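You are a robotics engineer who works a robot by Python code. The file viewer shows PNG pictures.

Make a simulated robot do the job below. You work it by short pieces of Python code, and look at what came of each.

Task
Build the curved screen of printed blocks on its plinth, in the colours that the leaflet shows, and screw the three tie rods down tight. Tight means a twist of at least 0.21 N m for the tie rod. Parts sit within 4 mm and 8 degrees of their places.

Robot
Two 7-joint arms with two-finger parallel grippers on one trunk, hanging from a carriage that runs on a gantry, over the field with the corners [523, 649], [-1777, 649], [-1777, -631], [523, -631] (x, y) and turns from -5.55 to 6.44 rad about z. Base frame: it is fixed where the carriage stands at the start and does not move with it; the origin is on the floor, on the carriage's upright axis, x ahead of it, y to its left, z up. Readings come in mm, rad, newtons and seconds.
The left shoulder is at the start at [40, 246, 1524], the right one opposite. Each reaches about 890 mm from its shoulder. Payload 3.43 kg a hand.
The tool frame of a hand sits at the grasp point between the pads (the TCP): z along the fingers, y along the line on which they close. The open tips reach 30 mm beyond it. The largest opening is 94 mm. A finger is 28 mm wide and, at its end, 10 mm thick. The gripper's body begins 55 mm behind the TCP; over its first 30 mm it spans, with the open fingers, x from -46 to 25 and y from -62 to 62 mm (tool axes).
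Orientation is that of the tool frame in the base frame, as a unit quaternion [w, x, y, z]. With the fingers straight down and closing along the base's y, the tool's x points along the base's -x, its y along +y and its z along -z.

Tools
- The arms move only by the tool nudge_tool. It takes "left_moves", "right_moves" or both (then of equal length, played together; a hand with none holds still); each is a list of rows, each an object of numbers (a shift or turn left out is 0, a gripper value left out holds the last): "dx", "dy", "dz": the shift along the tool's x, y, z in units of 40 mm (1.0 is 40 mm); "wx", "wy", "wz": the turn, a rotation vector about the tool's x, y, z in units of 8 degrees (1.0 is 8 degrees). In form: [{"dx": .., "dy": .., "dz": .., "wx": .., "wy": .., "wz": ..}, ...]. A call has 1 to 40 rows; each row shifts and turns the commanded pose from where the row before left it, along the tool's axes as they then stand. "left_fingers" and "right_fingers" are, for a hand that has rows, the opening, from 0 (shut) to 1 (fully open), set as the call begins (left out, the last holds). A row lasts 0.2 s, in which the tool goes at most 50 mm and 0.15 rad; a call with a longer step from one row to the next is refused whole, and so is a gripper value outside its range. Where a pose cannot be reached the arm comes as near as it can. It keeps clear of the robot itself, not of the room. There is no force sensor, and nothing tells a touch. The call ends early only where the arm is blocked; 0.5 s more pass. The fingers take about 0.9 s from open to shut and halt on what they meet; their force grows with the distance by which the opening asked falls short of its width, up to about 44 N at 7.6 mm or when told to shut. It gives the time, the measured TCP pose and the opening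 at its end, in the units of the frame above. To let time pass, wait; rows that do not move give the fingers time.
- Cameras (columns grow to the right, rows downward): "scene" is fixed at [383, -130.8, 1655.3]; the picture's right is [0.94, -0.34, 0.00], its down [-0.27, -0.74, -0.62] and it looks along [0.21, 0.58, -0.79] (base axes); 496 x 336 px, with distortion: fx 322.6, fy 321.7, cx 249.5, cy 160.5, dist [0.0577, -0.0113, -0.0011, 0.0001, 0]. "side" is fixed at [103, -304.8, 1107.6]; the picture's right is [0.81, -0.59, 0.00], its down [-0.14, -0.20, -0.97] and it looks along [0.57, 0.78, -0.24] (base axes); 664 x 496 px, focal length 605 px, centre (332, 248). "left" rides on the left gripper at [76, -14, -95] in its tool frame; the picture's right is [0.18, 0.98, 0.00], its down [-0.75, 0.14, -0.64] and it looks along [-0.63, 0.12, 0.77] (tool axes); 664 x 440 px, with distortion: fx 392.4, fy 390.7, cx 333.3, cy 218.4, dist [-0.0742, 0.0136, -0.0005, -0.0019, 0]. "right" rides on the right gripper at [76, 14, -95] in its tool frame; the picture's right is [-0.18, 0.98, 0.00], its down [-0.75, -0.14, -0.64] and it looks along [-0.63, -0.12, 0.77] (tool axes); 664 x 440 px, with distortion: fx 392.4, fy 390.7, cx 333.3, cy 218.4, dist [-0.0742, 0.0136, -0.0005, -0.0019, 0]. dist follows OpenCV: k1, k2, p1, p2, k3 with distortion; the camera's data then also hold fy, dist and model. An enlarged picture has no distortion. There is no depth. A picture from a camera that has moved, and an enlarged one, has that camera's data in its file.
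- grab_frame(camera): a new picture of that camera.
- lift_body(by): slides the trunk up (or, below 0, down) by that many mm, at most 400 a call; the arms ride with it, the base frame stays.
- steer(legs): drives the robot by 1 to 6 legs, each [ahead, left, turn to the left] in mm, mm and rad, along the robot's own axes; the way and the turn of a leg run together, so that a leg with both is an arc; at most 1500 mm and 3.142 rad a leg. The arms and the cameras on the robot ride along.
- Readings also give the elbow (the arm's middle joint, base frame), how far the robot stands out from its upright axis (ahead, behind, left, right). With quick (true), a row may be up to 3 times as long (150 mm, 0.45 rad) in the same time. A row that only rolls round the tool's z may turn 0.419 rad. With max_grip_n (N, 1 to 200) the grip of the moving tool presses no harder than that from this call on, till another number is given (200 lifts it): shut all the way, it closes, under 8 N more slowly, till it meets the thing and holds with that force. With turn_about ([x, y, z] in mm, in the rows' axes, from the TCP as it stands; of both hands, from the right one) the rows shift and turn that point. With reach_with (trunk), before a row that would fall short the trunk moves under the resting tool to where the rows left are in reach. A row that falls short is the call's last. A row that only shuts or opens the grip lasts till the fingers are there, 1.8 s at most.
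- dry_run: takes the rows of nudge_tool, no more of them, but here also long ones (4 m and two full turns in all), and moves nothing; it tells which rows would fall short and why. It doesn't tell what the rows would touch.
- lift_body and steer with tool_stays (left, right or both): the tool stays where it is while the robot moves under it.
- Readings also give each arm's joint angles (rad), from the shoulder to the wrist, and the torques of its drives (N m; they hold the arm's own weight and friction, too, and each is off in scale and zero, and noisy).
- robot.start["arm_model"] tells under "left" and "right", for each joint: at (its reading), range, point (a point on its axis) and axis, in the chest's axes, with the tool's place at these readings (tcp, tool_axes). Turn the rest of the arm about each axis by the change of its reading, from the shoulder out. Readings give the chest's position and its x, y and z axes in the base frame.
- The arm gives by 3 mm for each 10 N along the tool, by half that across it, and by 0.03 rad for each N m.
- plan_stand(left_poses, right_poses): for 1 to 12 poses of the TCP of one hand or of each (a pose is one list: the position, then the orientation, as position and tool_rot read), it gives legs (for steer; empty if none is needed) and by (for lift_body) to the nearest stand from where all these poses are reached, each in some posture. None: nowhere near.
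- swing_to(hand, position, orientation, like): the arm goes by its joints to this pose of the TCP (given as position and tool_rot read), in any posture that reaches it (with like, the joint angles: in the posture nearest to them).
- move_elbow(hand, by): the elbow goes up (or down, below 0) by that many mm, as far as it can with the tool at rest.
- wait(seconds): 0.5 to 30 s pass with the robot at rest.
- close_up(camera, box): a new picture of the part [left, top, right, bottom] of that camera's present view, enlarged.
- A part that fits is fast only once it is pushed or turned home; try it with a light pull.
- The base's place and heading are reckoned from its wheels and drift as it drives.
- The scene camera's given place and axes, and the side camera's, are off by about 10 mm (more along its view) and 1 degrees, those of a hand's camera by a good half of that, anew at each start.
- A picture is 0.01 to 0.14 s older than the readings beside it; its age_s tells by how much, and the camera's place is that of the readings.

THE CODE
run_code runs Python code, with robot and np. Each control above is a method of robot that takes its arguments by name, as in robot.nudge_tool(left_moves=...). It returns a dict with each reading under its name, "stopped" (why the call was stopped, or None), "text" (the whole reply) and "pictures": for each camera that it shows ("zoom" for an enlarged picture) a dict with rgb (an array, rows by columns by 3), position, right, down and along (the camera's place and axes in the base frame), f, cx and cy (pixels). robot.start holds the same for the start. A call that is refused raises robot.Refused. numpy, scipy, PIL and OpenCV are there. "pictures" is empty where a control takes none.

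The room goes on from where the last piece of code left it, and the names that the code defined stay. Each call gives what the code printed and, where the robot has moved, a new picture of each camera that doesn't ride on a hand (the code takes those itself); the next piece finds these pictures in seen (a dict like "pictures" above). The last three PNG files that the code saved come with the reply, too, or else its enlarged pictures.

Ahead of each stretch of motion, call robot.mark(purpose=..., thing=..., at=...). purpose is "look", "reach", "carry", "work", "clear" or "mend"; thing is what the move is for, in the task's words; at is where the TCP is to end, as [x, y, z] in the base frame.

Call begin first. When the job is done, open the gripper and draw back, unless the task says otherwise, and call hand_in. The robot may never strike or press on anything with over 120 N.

Request:
begin()

```text
The code runs in /workdir/runs/start0.
clock: 0.0
left_position: [331.0, 453.1, 1053.4]
left_tool_rot: [0.0, 0.0, 1.0, -0.001]
left_width: 93.9
left_joint angles: [-0.07, -0.066, 0.634, 1.916, -0.044, -1.82, -0.593]
left_joint torques: [6.59, 4.79, 0.8, 9.3, -0.1, -0.04, -0.07]
left_elbow: [37.0, 244.9, 1183.1]
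right_position: [389.5, 35.5, 1057.1]
right_tool_rot: [-0.001, -0.001, 1.0, 0.0]
right_width: 94.1
right_joint angles: [0.147, -0.105, -0.689, 1.621, 0.061, -1.801, 0.637]
right_joint torques: [10.47, -8.62, -0.02, 9.01, 0.05, -0.11, 0.02]
right_elbow: [113.1, -190.3, 1197.1]
trunk travel left (down, up): [-677.0, 104.0]
robot x, y, heading: [-1.1, -0.9, -0.002]
stands out: [444.0, 94.0, 515.0, 309.0]
chest position: [0.5, -1.1, 1524.1]
chest axes: [[1.0, 0.0, 0.0], [0.0, 1.0, 0.0], [0.0, 0.0, 1.0]]
at 0 s; pictures: scene, side
```

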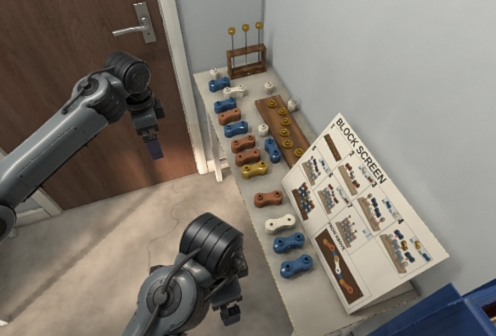

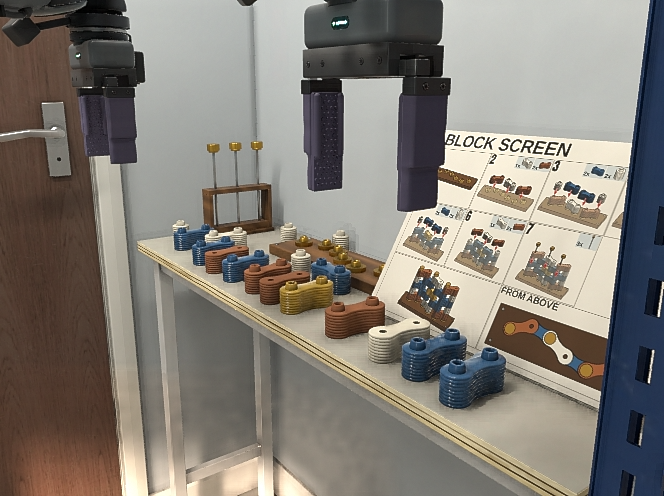

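```python
import numpy as np
from PIL import Image
print(robot.start.keys())
for k,v in robot.start['pictures'].items():
    print(k,{a:b for a,b in v.items() if a!='rgb'})
print(robot.start['arm_model'])
r=robot.close_up(camera='scene',box=[270,100,460,320])
print(r['text'])
Image.fromarray(r['pictures']['zoom']['rgb']).save('a.png')
r=robot.close_up(camera='side',box=[380,120,664,400])
Image.fromarray(r['pictures']['zoom']['rgb']).save('b.png')
r=robot.close_up(camera='scene',box=[180,10,330,190])
Image.fromarray(r['pictures']['zoom']['rgb']).save('c.png')
```

```text
dict_keys(['stopped', 'text', 'clock', 'left_position', 'left_tool_rot', 'left_width', 'left_joint angles', 'left_joint torques', 'left_elbow', 'right_position', 'right_tool_rot', 'right_width', 'right_joint angles', 'right_joint torques', 'right_elbow', 'trunk travel left (down, up)', 'robot x, y, heading', 'stands out', 'chest position', 'chest axes', 'pictures', 'arm_model'])
scene {'position': array([ 383. , -130.8, 1655.3]), 'right': array([ 0.9416, -0.3366,  0.    ]), 'down': array([-0.2651, -0.7414, -0.6165]), 'along': array([ 0.2075,  0.5805, -0.7874]), 'f': 322.6, 'cx': 249.5, 'cy': 160.5, 'fy': 321.7, 'dist': array([ 0.0577, -0.0113, -0.0011,  0.0001,  0.    ]), 'model': 'radial', 'age_s': 0.043}
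right {'position': array([ 314.3,   49.3, 1153.3]), 'right': array([1.851e-01, 9.827e-01, 3.000e-04]), 'down': array([ 0.7531, -0.142 ,  0.6423]), 'along': array([ 0.6313, -0.1186, -0.7663]), 'f': 392.4, 'cx': 333.3, 'cy': 218.4, 'fy': 390.7, 'dist': array([-0.0742,  0.0136, -0.0005, -0.0019,  0.    ]), 'model': 'radial', 'age_s': 0.026}
left {'position': array([ 254.3,  439.6, 1147.5]), 'right': array([-0.184 ,  0.9829, -0.    ]), 'down': array([0.7547, 0.1412, 0.6407]), 'along': array([ 0.6298,  0.1179, -0.7678]), 'f': 392.4, 'cx': 333.3, 'cy': 218.4, 'fy': 390.7, 'dist': array([-0.0742,  0.0136, -0.0005, -0.0019,  0.    ]), 'model': 'radial', 'age_s': 0.047}
side {'position': array([ 103. , -304.8, 1107.6]), 'right': array([ 0.807 , -0.5905,  0.    ]), 'down': array([-0.143 , -0.1954, -0.9703]), 'along': array([ 0.573 ,  0.783 , -0.2421]), 'f': 605.1, 'cx': 332.0, 'cy': 248.0, 'age_s': 0.037}
{'left': {'at': [-0.07069, -0.0658, 0.63408, 1.91655, -0.04433, -1.8209, -0.59394], 'range': [[-1.15192, 2.96706], [-0.40143, 2.56563], [-2.56563, 2.56563], [0.03491, 2.51327], [-1.46608, 1.46608], [-2.00713, 2.00713], [-3.00197, 3.00197]], 'point': [[40.0, 173.2, 0.0], [40.0, 246.2, 0.0], [32.8, 239.5, -101.1], [41.2, 242.4, -340.2], [267.6, 410.5, -300.5], [330.3, 452.9, -281.1], [330.3, 452.9, -336.1]], 'axis': [[0.0, -1.0, 0.0], [0.9975, 0.0, -0.0706], [0.0705, 0.0657, 0.9953], [0.5948, -0.8038, 0.0109], [-0.2051, -0.1386, 0.9689], [0.5597, -0.8287, 0.0], [0.0, 0.0, 1.0]], 'slides': [False, False, False, False, False, False, False], 'tcp': [330.3, 452.9, -471.1], 'tool_axes': [[-1.0, -0.0001, 0.0], [-0.0001, 1.0, 0.0], [0.0, 0.0, -1.0]]}, 'right': {'at': [0.14608, -0.10385, -0.69028, 1.62159, 0.06109, -1.80048, 0.63705], 'range': [[-1.15192, 2.96706], [-0.40143, 2.56563], [-2.56563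, 2.56563], [0.03491, 2.51327], [-1.46608, 1.46608], [-2.00713, 2.00713], [-3.00197, 3.00197]], 'point': [[40.0, -173.2, 0.0], [40.0, -246.2, 0.0], [54.7, -235.6, -100.0], [112.6, -191.3, -327.8], [329.2, -9.5, -293.9], [390.4, 35.8, -276.1], [390.4, 35.8, -331.1]], 'axis': [[0.0, -1.0, 0.0], [-0.9893, 0.0, -0.1456], [0.1448, 0.1037, -0.984], [0.6415, -0.767, 0.0136], [0.1828, 0.1357, -0.9737], [0.5948, -0.8039, -0.0003], [-0.0002, 0.0003, -1.0]], 'slides': [False, False, False, False, False, False, False], 'tcp': [390.3, 35.8, -466.1], 'tool_axes': [[-1.0, 0.0, 0.0002], [0.0, 1.0, 0.0003], [-0.0002, 0.0003, -1.0]]}}
1.51 times; it has an f, cx and cy of its own
at 0 s; pictures: a.png, b.png, c.png
```

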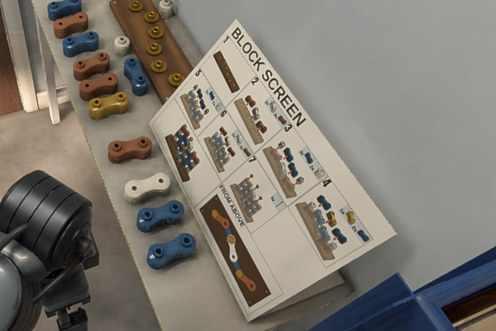

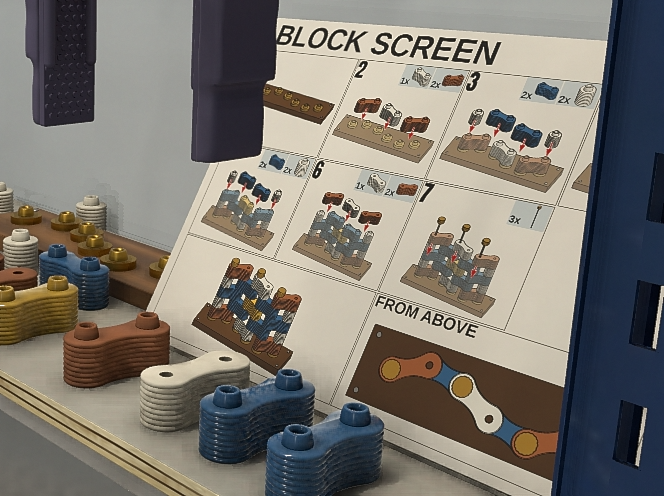

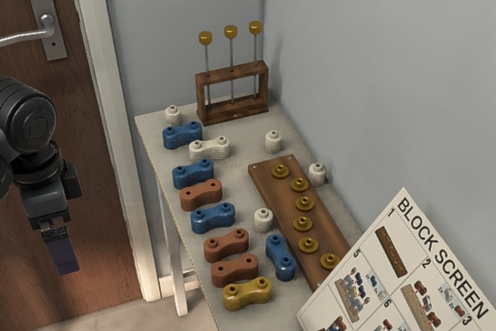

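```python
def zoom(cam,box,name=None):
    r=robot.close_up(camera=cam,box=list(box))
    p=r['pictures']['zoom']
    if name: Image.fromarray(p['rgb']).save(name)
    return p
def grab(cam,name=None):
    r=robot.grab_frame(camera=cam)
    p=r['pictures'][cam]
    if name: Image.fromarray(p['rgb']).save(name)
    return p
L0=grab('left','a.png'); R0=grab('right','b.png')
zoom('side',[470,140,640,250],'c.png');
```

```text
at 0 s; pictures: a.png, b.png, c.png
```

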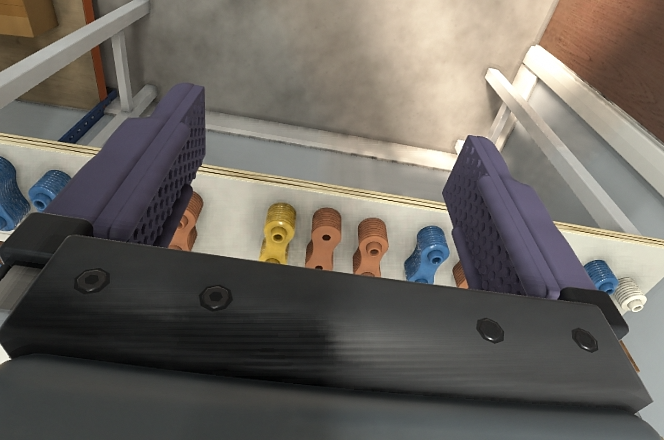

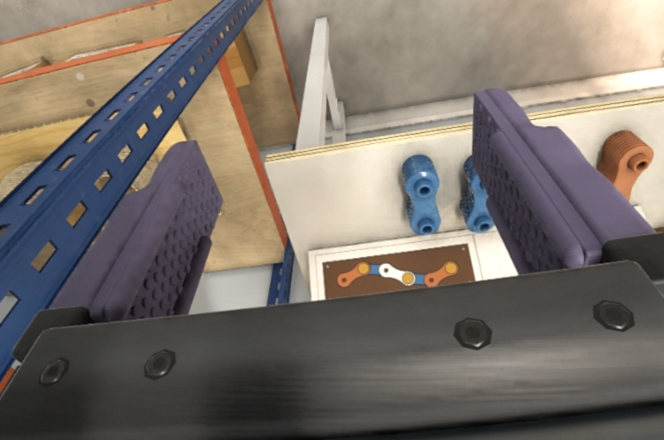

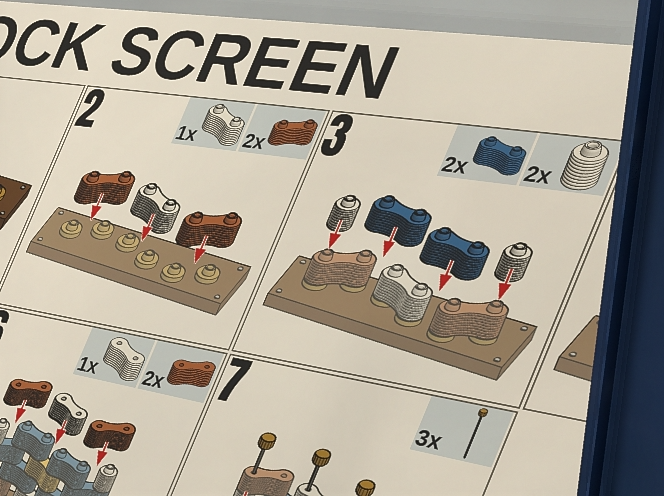

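```python
zoom('scene',[370,215,445,285],'a.png');
zoom('side',[400,200,520,285],'b.png');
zoom('side',[385,250,485,330],'c.png');
```

```text
at 0 s; pictures: a.png, b.png, c.png
```

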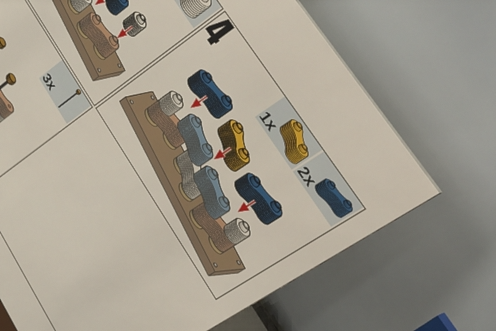

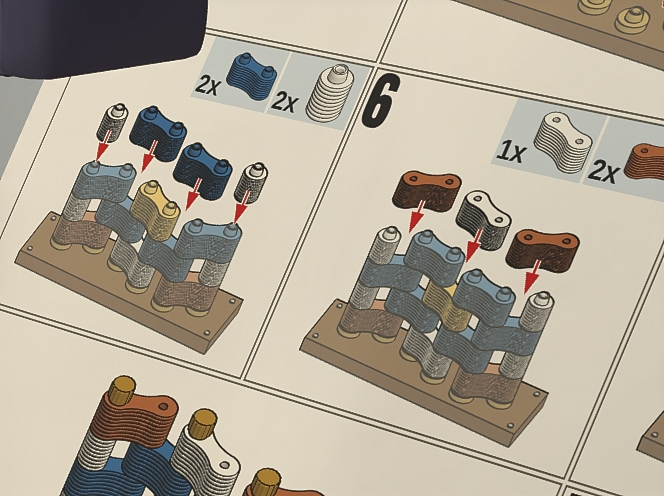

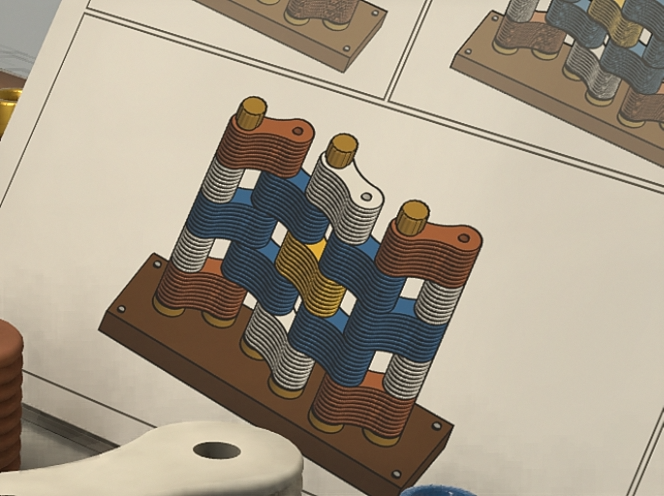

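```python
zoom('side',[495,205,605,290],'a.png');
zoom('side',[475,280,615,395],'b.png');
zoom('scene',[240,85,320,175],'c.png');
```

```text
at 0 s; pictures: a.png, b.png, c.png
```

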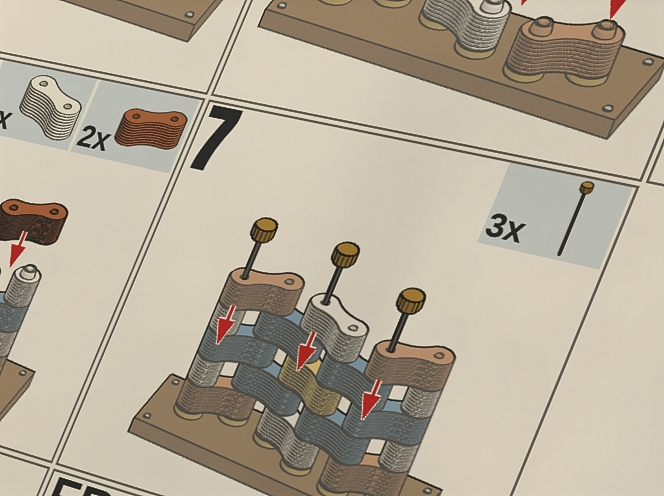

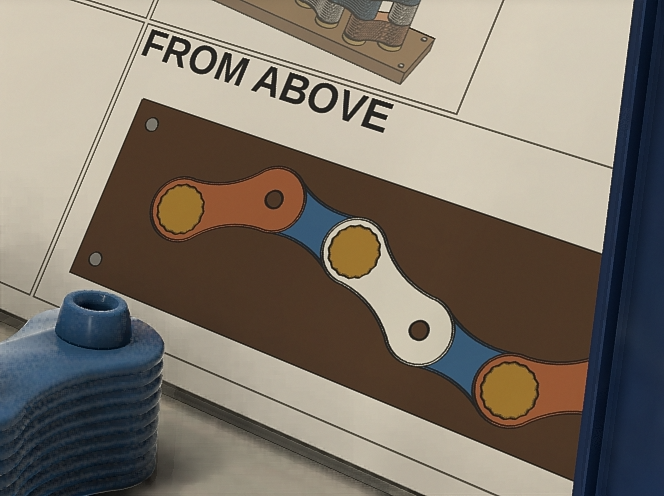

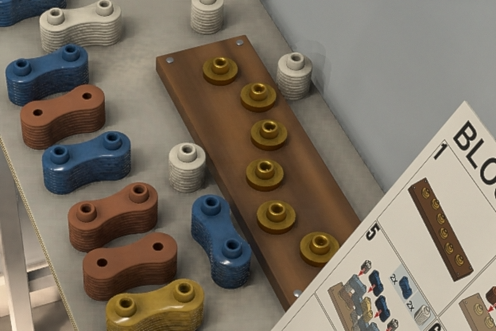

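```python
import cv2
from scipy.spatial.transform import Rotation as Ro
def camR(p): return np.array([p['right'],p['down'],p['along']])
def Kof(p): return np.array([[p['f'],0,p['cx']],[0,p.get('fy',p['f']),p['cy']],[0,0,1.]])
def ray(p,u,v):
    d=p.get('dist')
    if d is not None:
        x=cv2.undistortPointsIter(np.array([[[u,v]]],float),Kof(p),np.array(d,float),None,None,(3,50,1e-9))[0,0]
    else: x=np.array([(u-p['cx'])/p['f'],(v-p['cy'])/p.get('fy',p['f'])])
    r=camR(p).T@np.array([x[0],x[1],1.]); return r/np.linalg.norm(r)
def proj(p,X):
    X=np.atleast_2d(np.array(X,float)); c=(X-p['position'])@camR(p).T
    d=p.get('dist'); d=np.zeros(5) if d is None else np.array(d,float)
    return cv2.projectPoints(c,np.zeros(3),np.zeros(3),Kof(p),d)[0][:,0]
def onz(p,u,v,z):
    r=ray(p,u,v); return p['position']+r*(z-p['position'][2])/r[2]
def tri(obs):
    A=np.zeros((3,3));b=np.zeros(3)
    for p,u,v in obs:
        r=ray(p,u,v);M=np.eye(3)-np.outer(r,r);A+=M;b+=M@p['position']
    X=np.linalg.solve(A,b)
    return X,[np.linalg.norm(np.cross(ray(p,u,v),X-p['position'])) for p,u,v in obs]
Z={}
Z['s1']=zoom('scene',[195,55,285,116],'a.png')
Z['s2']=zoom('scene',[215,115,305,176],'b.png')
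Z['s3']=zoom('scene',[235,180,385,281],'c.png')
print({a:b for a,b in Z['s1'].items() if a!='rgb'},Z['s1']['rgb'].shape)
```

```text
{'position': array([ 383. , -130.8, 1655.3]), 'right': array([ 0.9416, -0.3366,  0.    ]), 'down': array([-0.2651, -0.7414, -0.6165]), 'along': array([ 0.2075,  0.5805, -0.7874]), 'f': 1761.1, 'cx': 299.7, 'cy': 573.6, 'age_s': 0.043} (331, 496, 3)
at 0 s; pictures: a.png, b.png, c.png
```

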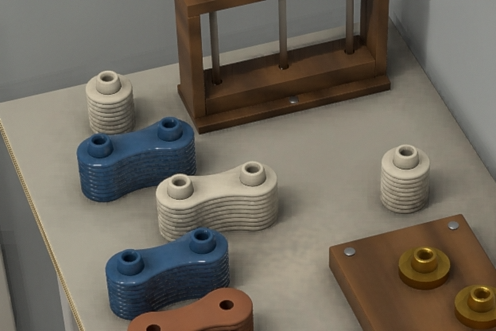

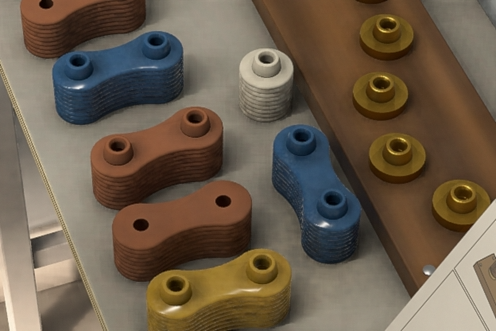

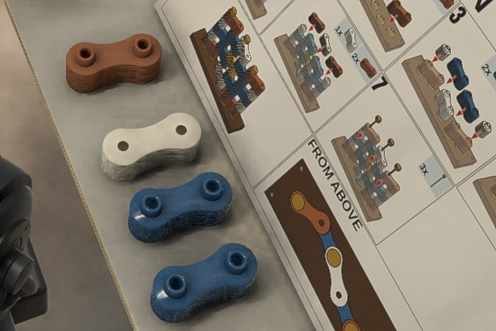

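```python
Z['d1']=zoom('side',[160,130,310,270],'a.png')
Z['d2']=zoom('side',[230,205,400,332],'b.png')
Z['d3']=zoom('side',[320,280,520,429],'c.png')
```

```text
at 0 s; pictures: a.png, b.png, c.png
```

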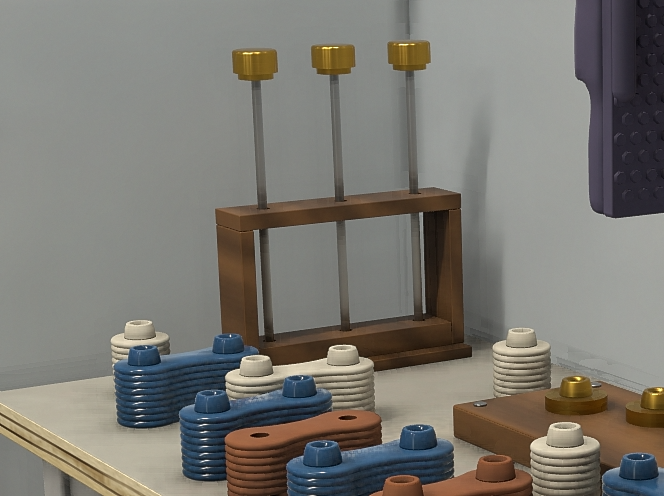

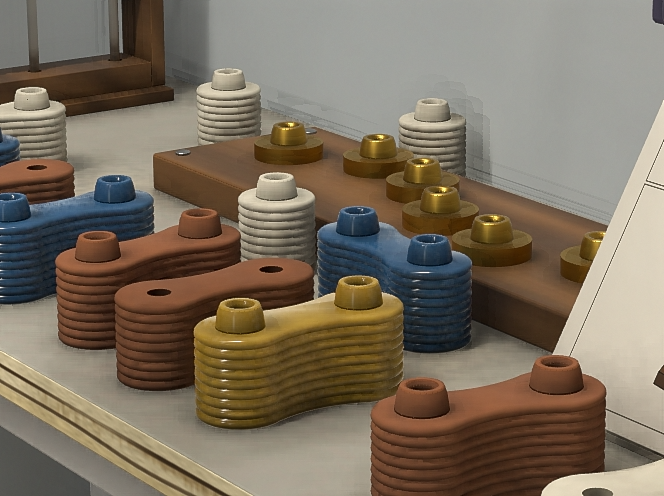

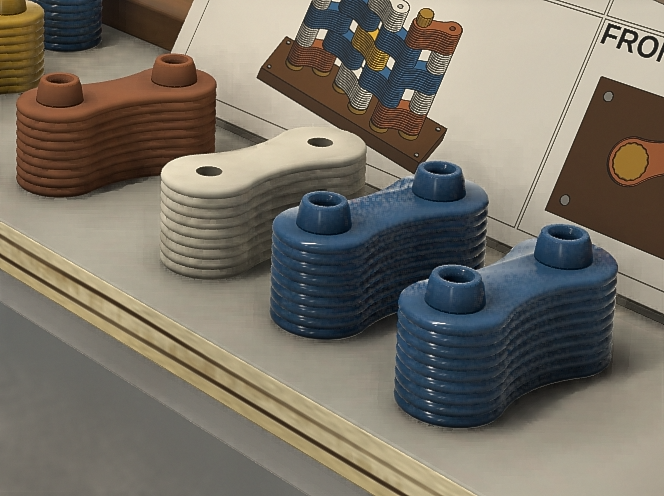

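```python
np.set_printoptions(precision=1,suppress=True,linewidth=160)
F={ # name: list of (pic,u,v)
'S1':[('s1',108,77),('d1',139,324)],
'B1a':[('s1',99,140),('d1',143,349)],'B1b':[('s1',169,123),('d1',227,337)],
'Wa':[('s1',180,181),('d1',255,359)],'Wb':[('s1',252,168),('d1',343,348)],
'B2a':[('s1',129,257),('d1',211,394)],'B2b':[('s1',202,235),('d1',298,380)],
'OC1b':[('s1',227,305),('d1',346,418)],
'B3a':[('s2',77,61),('d1',322,445)],'B3b':[('s2',155,40),('d1',417,429)],
'O1a':[('s2',117,146),('d2',96,236)],'O1b':[('s2',195,117),('d2',199,213)],
'OC2a':[('s2',141,224),('d2',159,292)],'OC2b':[('s2',223,201),('d2',270,269)],
'Ya':[('s2',175,284),('d2',239,303)],'Yb':[('s2',261,263),('d2',358,281)],
'S2':[('s2',266,58),('d2',276,177)],
'B4a':[('s2',301,135),('d2',357,211)],'B4b':[('s2',332,199),('d2',430,239)],
'S3':[('s1',405,151),('d2',228,72)],
'O2a':[('s3',85,52),('d3',59,79)],'O2b':[('s3',143,42),('d3',174,59)],
'WCa':[('s3',122,146),('d3',208,171)],'WCb':[('s3',181,130),('d3',320,142)],
'B5a':[('s3',152,203),('d3',323,199)],'B5b':[('s3',211,186),('d3',438,168)],
'B6a':[('s3',175,284),('d3',455,273)],'B6b':[('s3',236,258),('d3',563,233)],
'P1':[('s1',425,254),('d2',288,125)],
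'P3':[('s2',387,24),('d2',423,161)],
'P4':[('s2',380,83),('d2',440,190)],
'P5':[('s2',398,145),('d2',491,218)],
}
for k,o in F.items():
    X,e=tri([(Z[a],u,v) for a,u,v in o]); print(k,X,np.array(e))
```

```text
S1 [621.2 977.6 834. ] [3.1 3.1]
B1a [594.7 908.  833.3] [3. 3.]
B1b [649.1 908.3 834. ] [2.5 2.5]
Wa [637.3 843.6 833.1] [2.6 2.6]
Wb [691.2 837.6 834.3] [1.4 1.4]
B2a [580.3 779.5 832. ] [2.7 2.7]
B2b [635.3 784.1 831.8] [2.2 2.2]
OC1b [632.3 720.6 822.6] [2.3 2.3]
B3a [580.4 648.3 830.9] [1.7 1.7]
B3b [635.  648.7 831.1] [1.2 1.2]
O1a [582.3 569.9 830. ] [1.6 1.6]
O1b [637.1 575.5 830.6] [0.8 0.8]
OC2a [579.3 513.  819.3] [1. 1.]
OC2b [633.2 512.2 820.2] [0.5 0.5]
Ya [581.9 455.7 828.5] [0.6 0.6]
Yb [635.9 452.  829.1] [0.4 0.4]
S2 [698.6 607.3 831.7] [0.1 0.1]
B4a [695.8 537.5 830.7] [0.4 0.4]
B4b [694.6 482.2 830.5] [1. 1.]
S3 [803.1 816.2 835. ] [0.1 0.1]
O2a [586.1 343.  825.4] [0.9 0.9]
O2b [640.7 333.9 826.1] [1.9 1.9]
WCa [585.7 247.6 815. ] [2. 2.]
WCb [640.5 243.5 815.9] [2.7 2.7]
B5a [587.7 186.8 823.3] [2.3 2.3]
B5b [640.9 182.3 824.6] [3.8 3.8]
B6a [579.1 116.8 822.8] [3.6 3.6]
B6b [634.6 118.8 822.3] [4.8 4.8]
P1 [779.2 718.4 825.4] [0.2 0.2]
P3 [789.8 614.5 825.1] [1. 1.]
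P4 [764.3 567.1 823.9] [1.2 1.2]
P5 [753.8 514.4 823.3] [1.1 1.1]
at 0 s; pictures: none, as the robot has not moved
```

```python
Z['d4']=zoom('side',[260,0,490,220],'a.png')
Z['d5']=zoom('side',[0,0,230,172],'b.png')
Z['s4']=zoom('scene',[205,15,295,90],'c.png')
```

```text
at 0 s; pictures: a.png, b.png, c.png
```

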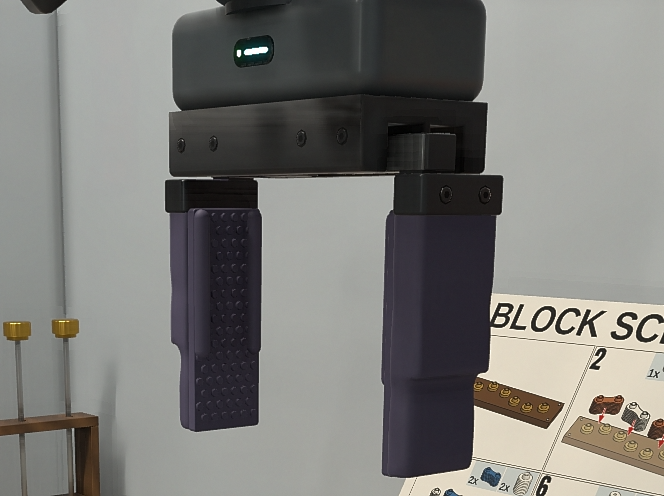

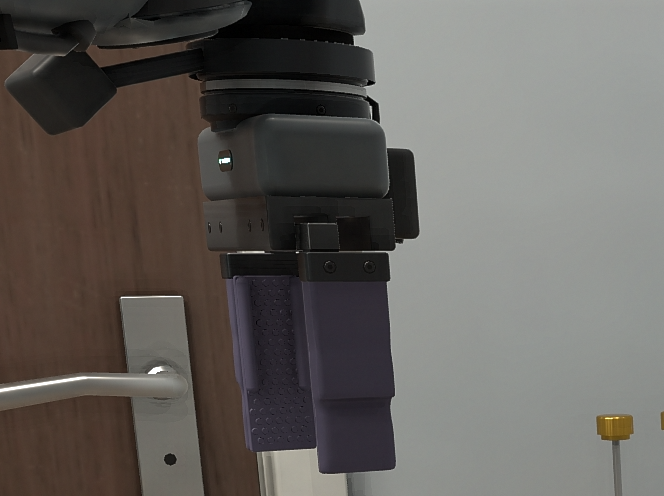

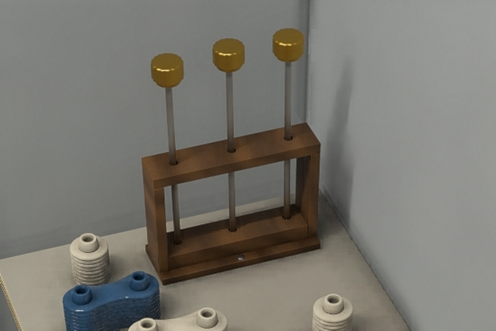

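```python
Z['s5']=zoom('scene',[265,85,355,190],'a.png')
Z['d6']=zoom('side',[330,110,480,320],'b.png')
Z['s6']=zoom('scene',[280,220,496,336],'c.png')
```

```text
at 0 s; pictures: a.png, b.png, c.png
```

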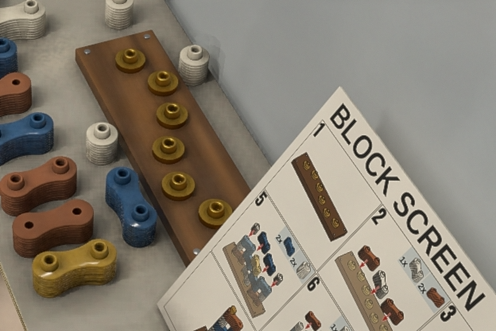

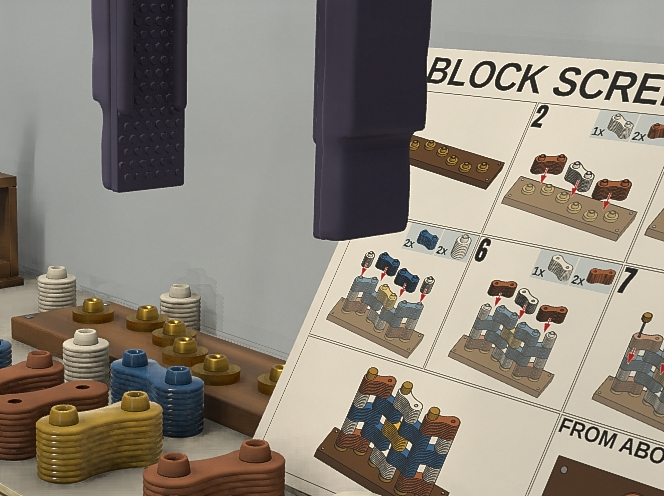

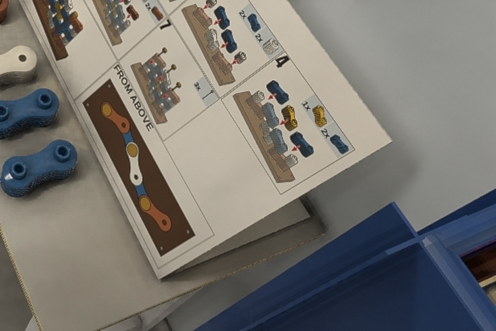

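```python
Z['l1']=zoom('left',[240,180,480,339],'a.png')
Z['r1']=zoom('right',[320,130,500,300],'b.png')
Z['s7']=zoom('scene',[115,105,200,170],'c.png')
```

```text
at 0 s; pictures: a.png, b.png, c.png
```

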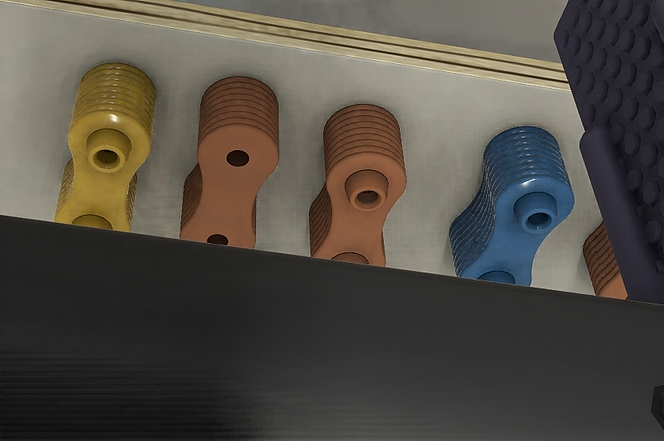

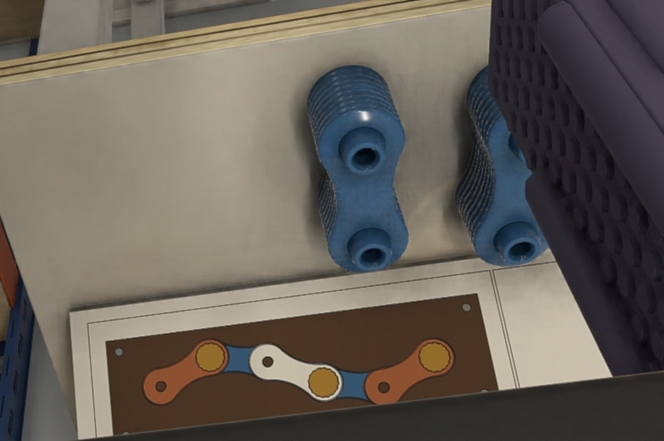

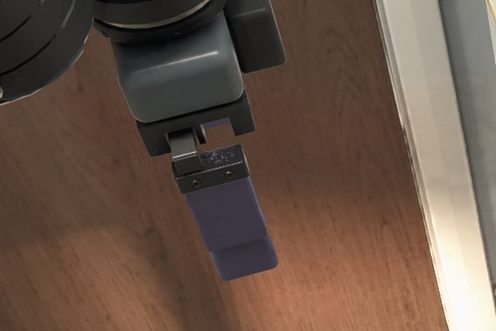

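```python
Z['l2']=zoom('left',[550,240,664,330],'a.png')
Z['r2']=zoom('right',[550,110,664,200],'b.png')
Z['s8']=zoom('scene',[190,270,290,336],'c.png')
```

```text
at 0 s; pictures: a.png, b.png, c.png
```

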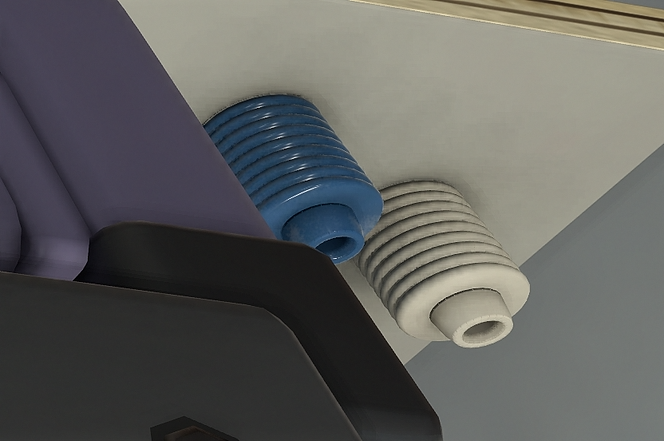

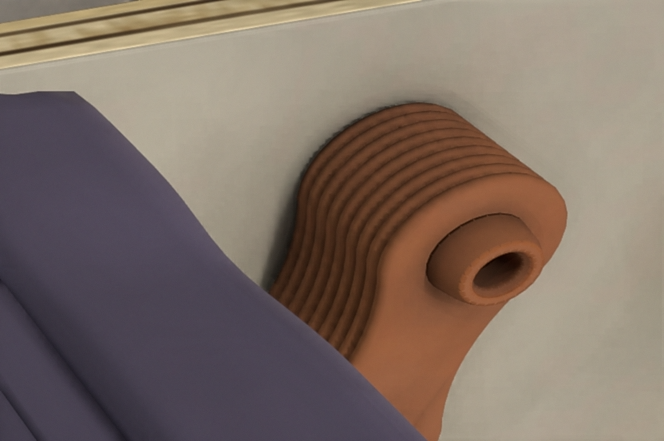

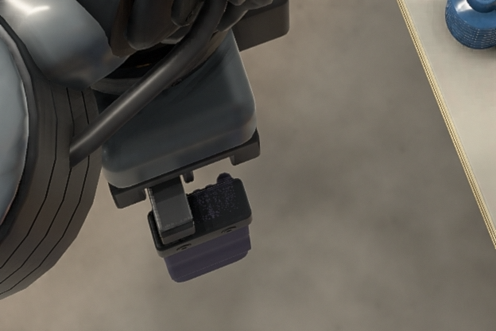

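```python
from scipy.optimize import least_squares
def q2R(q): return Ro.from_quat([q[1],q[2],q[3],q[0]]).as_matrix()
def R2q(R):
    q=Ro.from_matrix(R).as_quat(); return [q[3],q[0],q[1],q[2]]
st=robot.start
Z['L0']=L0;Z['R0']=R0
camof={}
for k in Z: camof[k]={'s':'scene','d':'side','l':'left','r':'right','L':'left','R':'right'}[k[0]]
F.update({
'P2':[('s5',163,77),('d2',378,138)],
'P6':[('s2',463,191),('d2',597,235)],
'S4':[('s5',194,50),('d2',432,102)],
'K1':[('s4',167,62),('d1',254,51)],'K2':[('s4',228,46),('d1',333,47)],'K3':[('s4',288,36),('d1',408,43)],
'sc1':[('s1',350,252),('d1',480,404),('d2',183,152)],'sc2':[('s1',453,226),('d2',310,130)],
'H1':[('s4',173,163),('d1',263,208)],'H2':[('s4',231,150),('d1',340,200)],'H3':[('s4',288,138),('d1',414,193)],
'OC1a':[('s1',152,329),('d1',259,435)],
})
F['Ya']+=[('l1',106,158)];F['OC2a']+=[('l1',238,158)];F['OC2b']+=[('l1',218,241)];F['O1a']+=[('l1',368,197)];F['B3a']+=[('l1',539,220)]
F['S1']+=[('l2',483,330)];F['B1a']+=[('l2',334,246)]
F['B6a']+=[('r1',366,157)];F['B6b']+=[('r1',373,256)];F['B5b']+=[('r1',521,250)];F['O2a']+=[('r2',501,272)]
# gripper features: name, hand, obs
G=[('g1','right',[('d4',181,145),('R0',614,315)]),('g2','right',[('d4',213,143),('R0',473,333)]),('g3','right',[('d4',302,138),('R0',160,364)]),('g4','right',[('d4',342,135),('R0',53,372)]),
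   ('g1','left',[('d5',210,228),('L0',585,340)]),('g2','left',[('d5',220,227),('L0',490,330)]),('g3','left',[('d5',251,225),('L0',216,297)]),('g4','left',[('d5',262,225),('L0',92,281)]),
   ('f1','right',[('d4',446,194)]),('f2','right',[('d4',485,194)]),('f1','left',[('d5',329,266),('s7',196,183)]),('f2','left',[('d5',370,267),('s7',228,174)])]
TP={h:(np.array(st[h+'_position']),q2R(st[h+'_tool_rot'])) for h in('left','right')}
cams=['scene','side','left','right']
def corr(p,c):
    q=dict(p);R=camR(p);q['position']=p['position']+R.T@c[3:];R2=Ro.from_rotvec(c[:3]).as_matrix()@R
    q['right'],q['down'],q['along']=R2;return q
names=list(F)
X0=np.array([tri([(Z[a],u,v) for a,u,v in F[k]])[0] for k in names])
def gp(n,g):
    return {'g1':[g[0],g[1],g[3]],'g2':[g[0],g[2],g[3]],'g3':[g[0],-g[2],g[3]],'g4':[g[0],-g[1],g[3]],'f1':[g[4],g[5],g[6]],'f2':[-g[4],g[5],g[6]]}[n]
def res(x,show=False):
    C={c:x[6*i:6*i+6] for i,c in enumerate(cams)};g=x[24:31];zs,zc,zp,pit=x[31:35];X=x[35:].reshape(-1,3)
    P={k:corr(Z[k],C[camof[k]]) for k in Z};r=[];D=dict(zip(names,X))
    for k in names:
        for a,u,v in F[k]:
            e=proj(P[a],D[k])[0]-[u,v];r+=list(e/1.2)
            if show and np.abs(e).max()>2:print(k,a,e)
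        if k[0]=='P':r.append((D[k][2]-zp)/.1)
        elif k[:2] in('OC','WC'):r.append((D[k][2]-zc)/.1)
        elif k[0] in 'SBWOY':r.append((D[k][2]-zs)/.1)
        if k[-1]=='a':r.append((np.linalg.norm(D[k]-D[k[:-1]+'b'])-pit)/.1)
    for i in range(1,6):r.append((np.linalg.norm(D['P%d'%i]-D['P%d'%(i+1)])-pit)/.1)
    for n,h,o in G:
        Xw=TP[h][0]+TP[h][1]@gp(n,g)
        for a,u,v in o:
            e=proj(P[a],Xw)[0]-[u,v];r+=list(e/2)
            if show:print(n,h,a,e)
    for c in cams:
        s=1 if c in('scene','side') else .6
        r+=list(C[c][:3]/(.012*s))+list(C[c][3:]/(8*s))
    r+=[(g[5]+62)/1,(g[6]+50)/3]
    return np.array(r)
x0=np.r_[np.zeros(24),[20,40,25,-67,7,-62,-50],[830,820,825,55],X0.ravel()]
s=least_squares(res,x0,x_scale='jac');x=s.x;res(x,True);print(s.cost)
np.set_printoptions(precision=2)
for i,c in enumerate(cams):print(c,np.degrees(x[6*i:6*i+3]),x[6*i+3:6*i+6])
print(x[24:35])
M=dict(zip(names,x[35:].reshape(-1,3)));C={c:x[6*i:6*i+6] for i,c in enumerate(cams)}
sd=np.sqrt(np.diag(np.linalg.inv(s.jac.T@s.jac)))[35:].reshape(-1,3)
for k,d in zip(names,sd):print(k,M[k],d)
```

```text
P6 d2 [2.5 0.1]
g1 right d4 [-0.3  0.4]
g1 right R0 [-0.5 -1.2]
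g2 right d4 [0.2 0.4]
g2 right R0 [ 0.1 -0.6]
g3 right d4 [-0.4 -0.1]
g3 right R0 [-0.1  0.9]
g4 right d4 [0.7 0.3]
g4 right R0 [0.2 1.3]
g1 left d5 [-0.3 -0.2]
g1 left L0 [-0.3 -1.4]
g2 left d5 [ 0.8 -0.1]
g2 left L0 [ 0.5 -0.6]
g3 left d5 [-1.3 -0.2]
g3 left L0 [0.2 1. ]
g4 left d5 [ 0.4 -1.1]
g4 left L0 [-0.5  0.6]
f1 right d4 [-0.3  0.3]
f2 right d4 [-0.1  0.6]
f1 left d5 [ 1. -0.]
f1 left s7 [-0.4 -0.5]
f2 left d5 [-0.3 -1.1]
f2 left s7 [ 0.9 -0.3]
26.599636192483885
scene [ 0.75  0.4  -0.47] [  6.03   7.06 -12.15]
side [ 0.53 -0.01 -0.1 ] [4.35 2.08 9.92]
left [0.44 0.06 0.37] [-0.37  7.15 -1.81]
right [-0.16 -0.26  0.02] [-1.14  2.35  6.28]
[ 24.45  39.29  21.54 -64.45   7.52 -62.45 -48.84 825.06 816.15 816.96  53.77]
S1 [615.53 954.61 825.05] [2.45 3.74 2.35]
B1a [588.9  884.9  825.05] [2.15 3.11 2.35]
B1b [642.67 885.57 825.06] [2.34 3.21 2.35]
Wa [630.82 820.98 825.05] [2.2  2.88 2.35]
Wb [684.35 815.78 825.06] [2.39 2.94 2.35]
B2a [574.15 757.08 825.06] [1.86 2.48 2.35]
B2b [627.82 760.42 825.05] [2.05 2.55 2.35]
OC1b [624.63 697.77 816.15] [1.92 2.28 2.35]
B3a [573.5  626.46 825.06] [1.57 1.65 2.35]
B3b [627.27 626.41 825.05] [1.76 1.97 2.35]
O1a [574.82 548.39 825.05] [1.44 1.42 2.35]
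O1b [628.38 553.24 825.07] [1.61 1.69 2.35]
OC2a [570.52 489.94 816.16] [1.34 1.31 2.35]
OC2b [624.29 490.09 816.15] [1.52 1.42 2.35]
Ya [573.11 433.88 825.07] [1.26 1.23 2.35]
Yb [626.79 430.72 825.06] [1.44 1.42 2.35]
S2 [690.04 585.69 825.06] [1.98 1.96 2.35]
B4a [686.3  515.38 825.06] [1.82 1.64 2.35]
B4b [685.45 461.6  825.05] [1.72 1.52 2.35]
S3 [795.12 794.28 825.05] [2.88 3.08 2.35]
O2a [575.3  319.92 825.04] [1.15 1.37 2.35]
O2b [628.34 311.   825.05] [1.33 1.38 2.35]
WCa [574.11 225.81 816.15] [1.17 1.26 2.35]
WCb [627.76 222.12 816.15] [1.31 1.35 2.35]
B5a [575.03 166.09 825.06] [1.08 1.21 2.35]
B5b [628.66 162.24 825.05] [1.21 1.23 2.35]
B6a [566.7   97.65 825.07] [1.05 1.09 2.35]
B6b [620.46  98.77 825.04] [1.17 1.21 2.35]
P1 [770.3  695.84 816.97] [2.47 2.34 2.48]
P3 [780.8  593.77 816.96] [2.24 1.98 2.48]
P4 [755.16 546.51 816.95] [2.1  1.84 2.48]
P5 [743.81 493.96 816.96] [1.97 1.73 2.48]
P2 [791.58 646.45 816.95] [2.41 2.12 2.48]
P6 [765.25 444.68 816.97] [1.97 1.66 2.48]
S4 [840.74 666.01 825.06] [2.98 2.86 2.35]
K1 [697.64 943.7  989.73] [2.67 3.97 2.51]
K2 [754.82 949.25 989.07] [2.94 4.1  2.56]
K3 [807.91 946.   989.15] [3.17 4.17 2.61]
sc1 [728.38 732.72 801.33] [2.54 2.94 2.56]
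sc2 [807.51 731.28 802.12] [2.9  3.12 2.7 ]
H1 [698.54 944.65 891.12] [2.85 4.24 2.59]
H2 [753.64 945.36 891.03] [3.1  4.33 2.63]
H3 [808.57 945.28 890.64] [3.36 4.42 2.69]
OC1a [571.06 693.06 816.16] [1.74 2.2  2.35]
at 0 s; pictures: none, as the robot has not moved
```

```python
np.set_printoptions(precision=1)
P={k:corr(Z[k],C[camof[k]]) for k in Z}
def circ(c,r,n=48):
    a=np.linspace(0,2*np.pi,n);return np.array(c)+r*np.c_[np.cos(a),np.sin(a),0*a]
def overlay(p,curves,name,sc=2,col=(255,0,0),pts=None):
    im=cv2.resize(p['rgb'],None,fx=sc,fy=sc,interpolation=cv2.INTER_CUBIC)
    for cu in curves:
        uv=(proj(p,cu)+.5)*sc-.5
        cv2.polylines(im,[np.round(uv*16).astype(np.int32)],False,col,1,cv2.LINE_AA,4)
    Image.fromarray(im).save(name)
cur=[]
for k in ['B6a','B6b','B5a','O2a','O2b']:
    c=M[k];cur+=[circ(c,7),circ(c-[0,0,9],9),circ(c-[0,0,11],18),circ(c-[0,0,43],18)]
overlay(P['d3'],cur,'a.png')
cur=[]
for k in ['P1','P2','P3','P4','P5']:
    c=M[k];cur+=[circ(c,7),circ(c-[0,0,9],9),circ(c-[0,0,9],18),circ(c-[0,0,16],18)]
for k in ['S2','S3','S4','Ya']:
    c=M[k];cur+=[circ(c,7),circ(c-[0,0,9],9),circ(c-[0,0,11],18),circ(c-[0,0,43],18)]
overlay(P['d2'],cur,'b.png')
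for n,(a,u,v) in {'leaf bl':('s5',158,303),'leaf br':('s6',160,281),'leaf back r':('s6',312,215),'tab back r':('s6',326,233),'tabback2':('s5',268,162),'tabback3':('s5',175,20),'corner':('s4',322,195),'far':('s4',0,260),'front':('s3',137,330)}.items():
    print(n,onz(P[a],u,v,780))
print('leaf bl',tri([(P['s5'],158,303),(P['d3'],150,78)]))
r=ray(P['s5'],341,87)
for z in(950,975,1000,1025,1050):print(z,onz(P['s5'],341,87,z),onz(P['s6'],392,142,z),proj(P['d6'],onz(P['s5'],341,87,z)))
for n,(a,u,v) in {'pl fl':('s5',75,51),'pl bl':('s5',152,30),'pl fr':('s5',186,264)}.items():print(n,onz(P[a],u,v,801))
```

```text
leaf bl [670.8 373.2 780. ]
leaf br [669.  -50.7 780. ]
leaf back r [862.1 -48.6 780. ]
tab back r [864.6 -69.8 780. ]
tabback2 [866.1 508.5 780. ]
tabback3 [865.1 770.8 780. ]
corner [866.9 997.7 780. ]
far [ 539. 1011.  780.]
front [531.8  86.2 780. ]
leaf bl (array([665.6, 368. , 791.6]), [np.float64(2.091452619551351), np.float64(2.0914526195515557)])
950 [885.3 445.8 950. ] [882.8 -36.7 950. ] [[406.  167.6]]
975 [867.6 425.  975. ] [865.3 -40.5 975. ] [[411.1 138.5]]
1000 [ 850.   404.2 1000. ] [ 847.7  -44.3 1000. ] [[416.5 107.5]]
1025 [ 832.4  383.4 1025. ] [ 830.2  -48.1 1025. ] [[422.2  74.4]]
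1050 [ 814.8  362.7 1050. ] [ 812.7  -51.9 1050. ] [[428.4  39. ]]
pl fl [714.9 739.5 801. ]
pl bl [819.  741.8 801. ]
pl fr [710.4 395.5 801. ]
at 0 s; pictures: a.png, b.png
```

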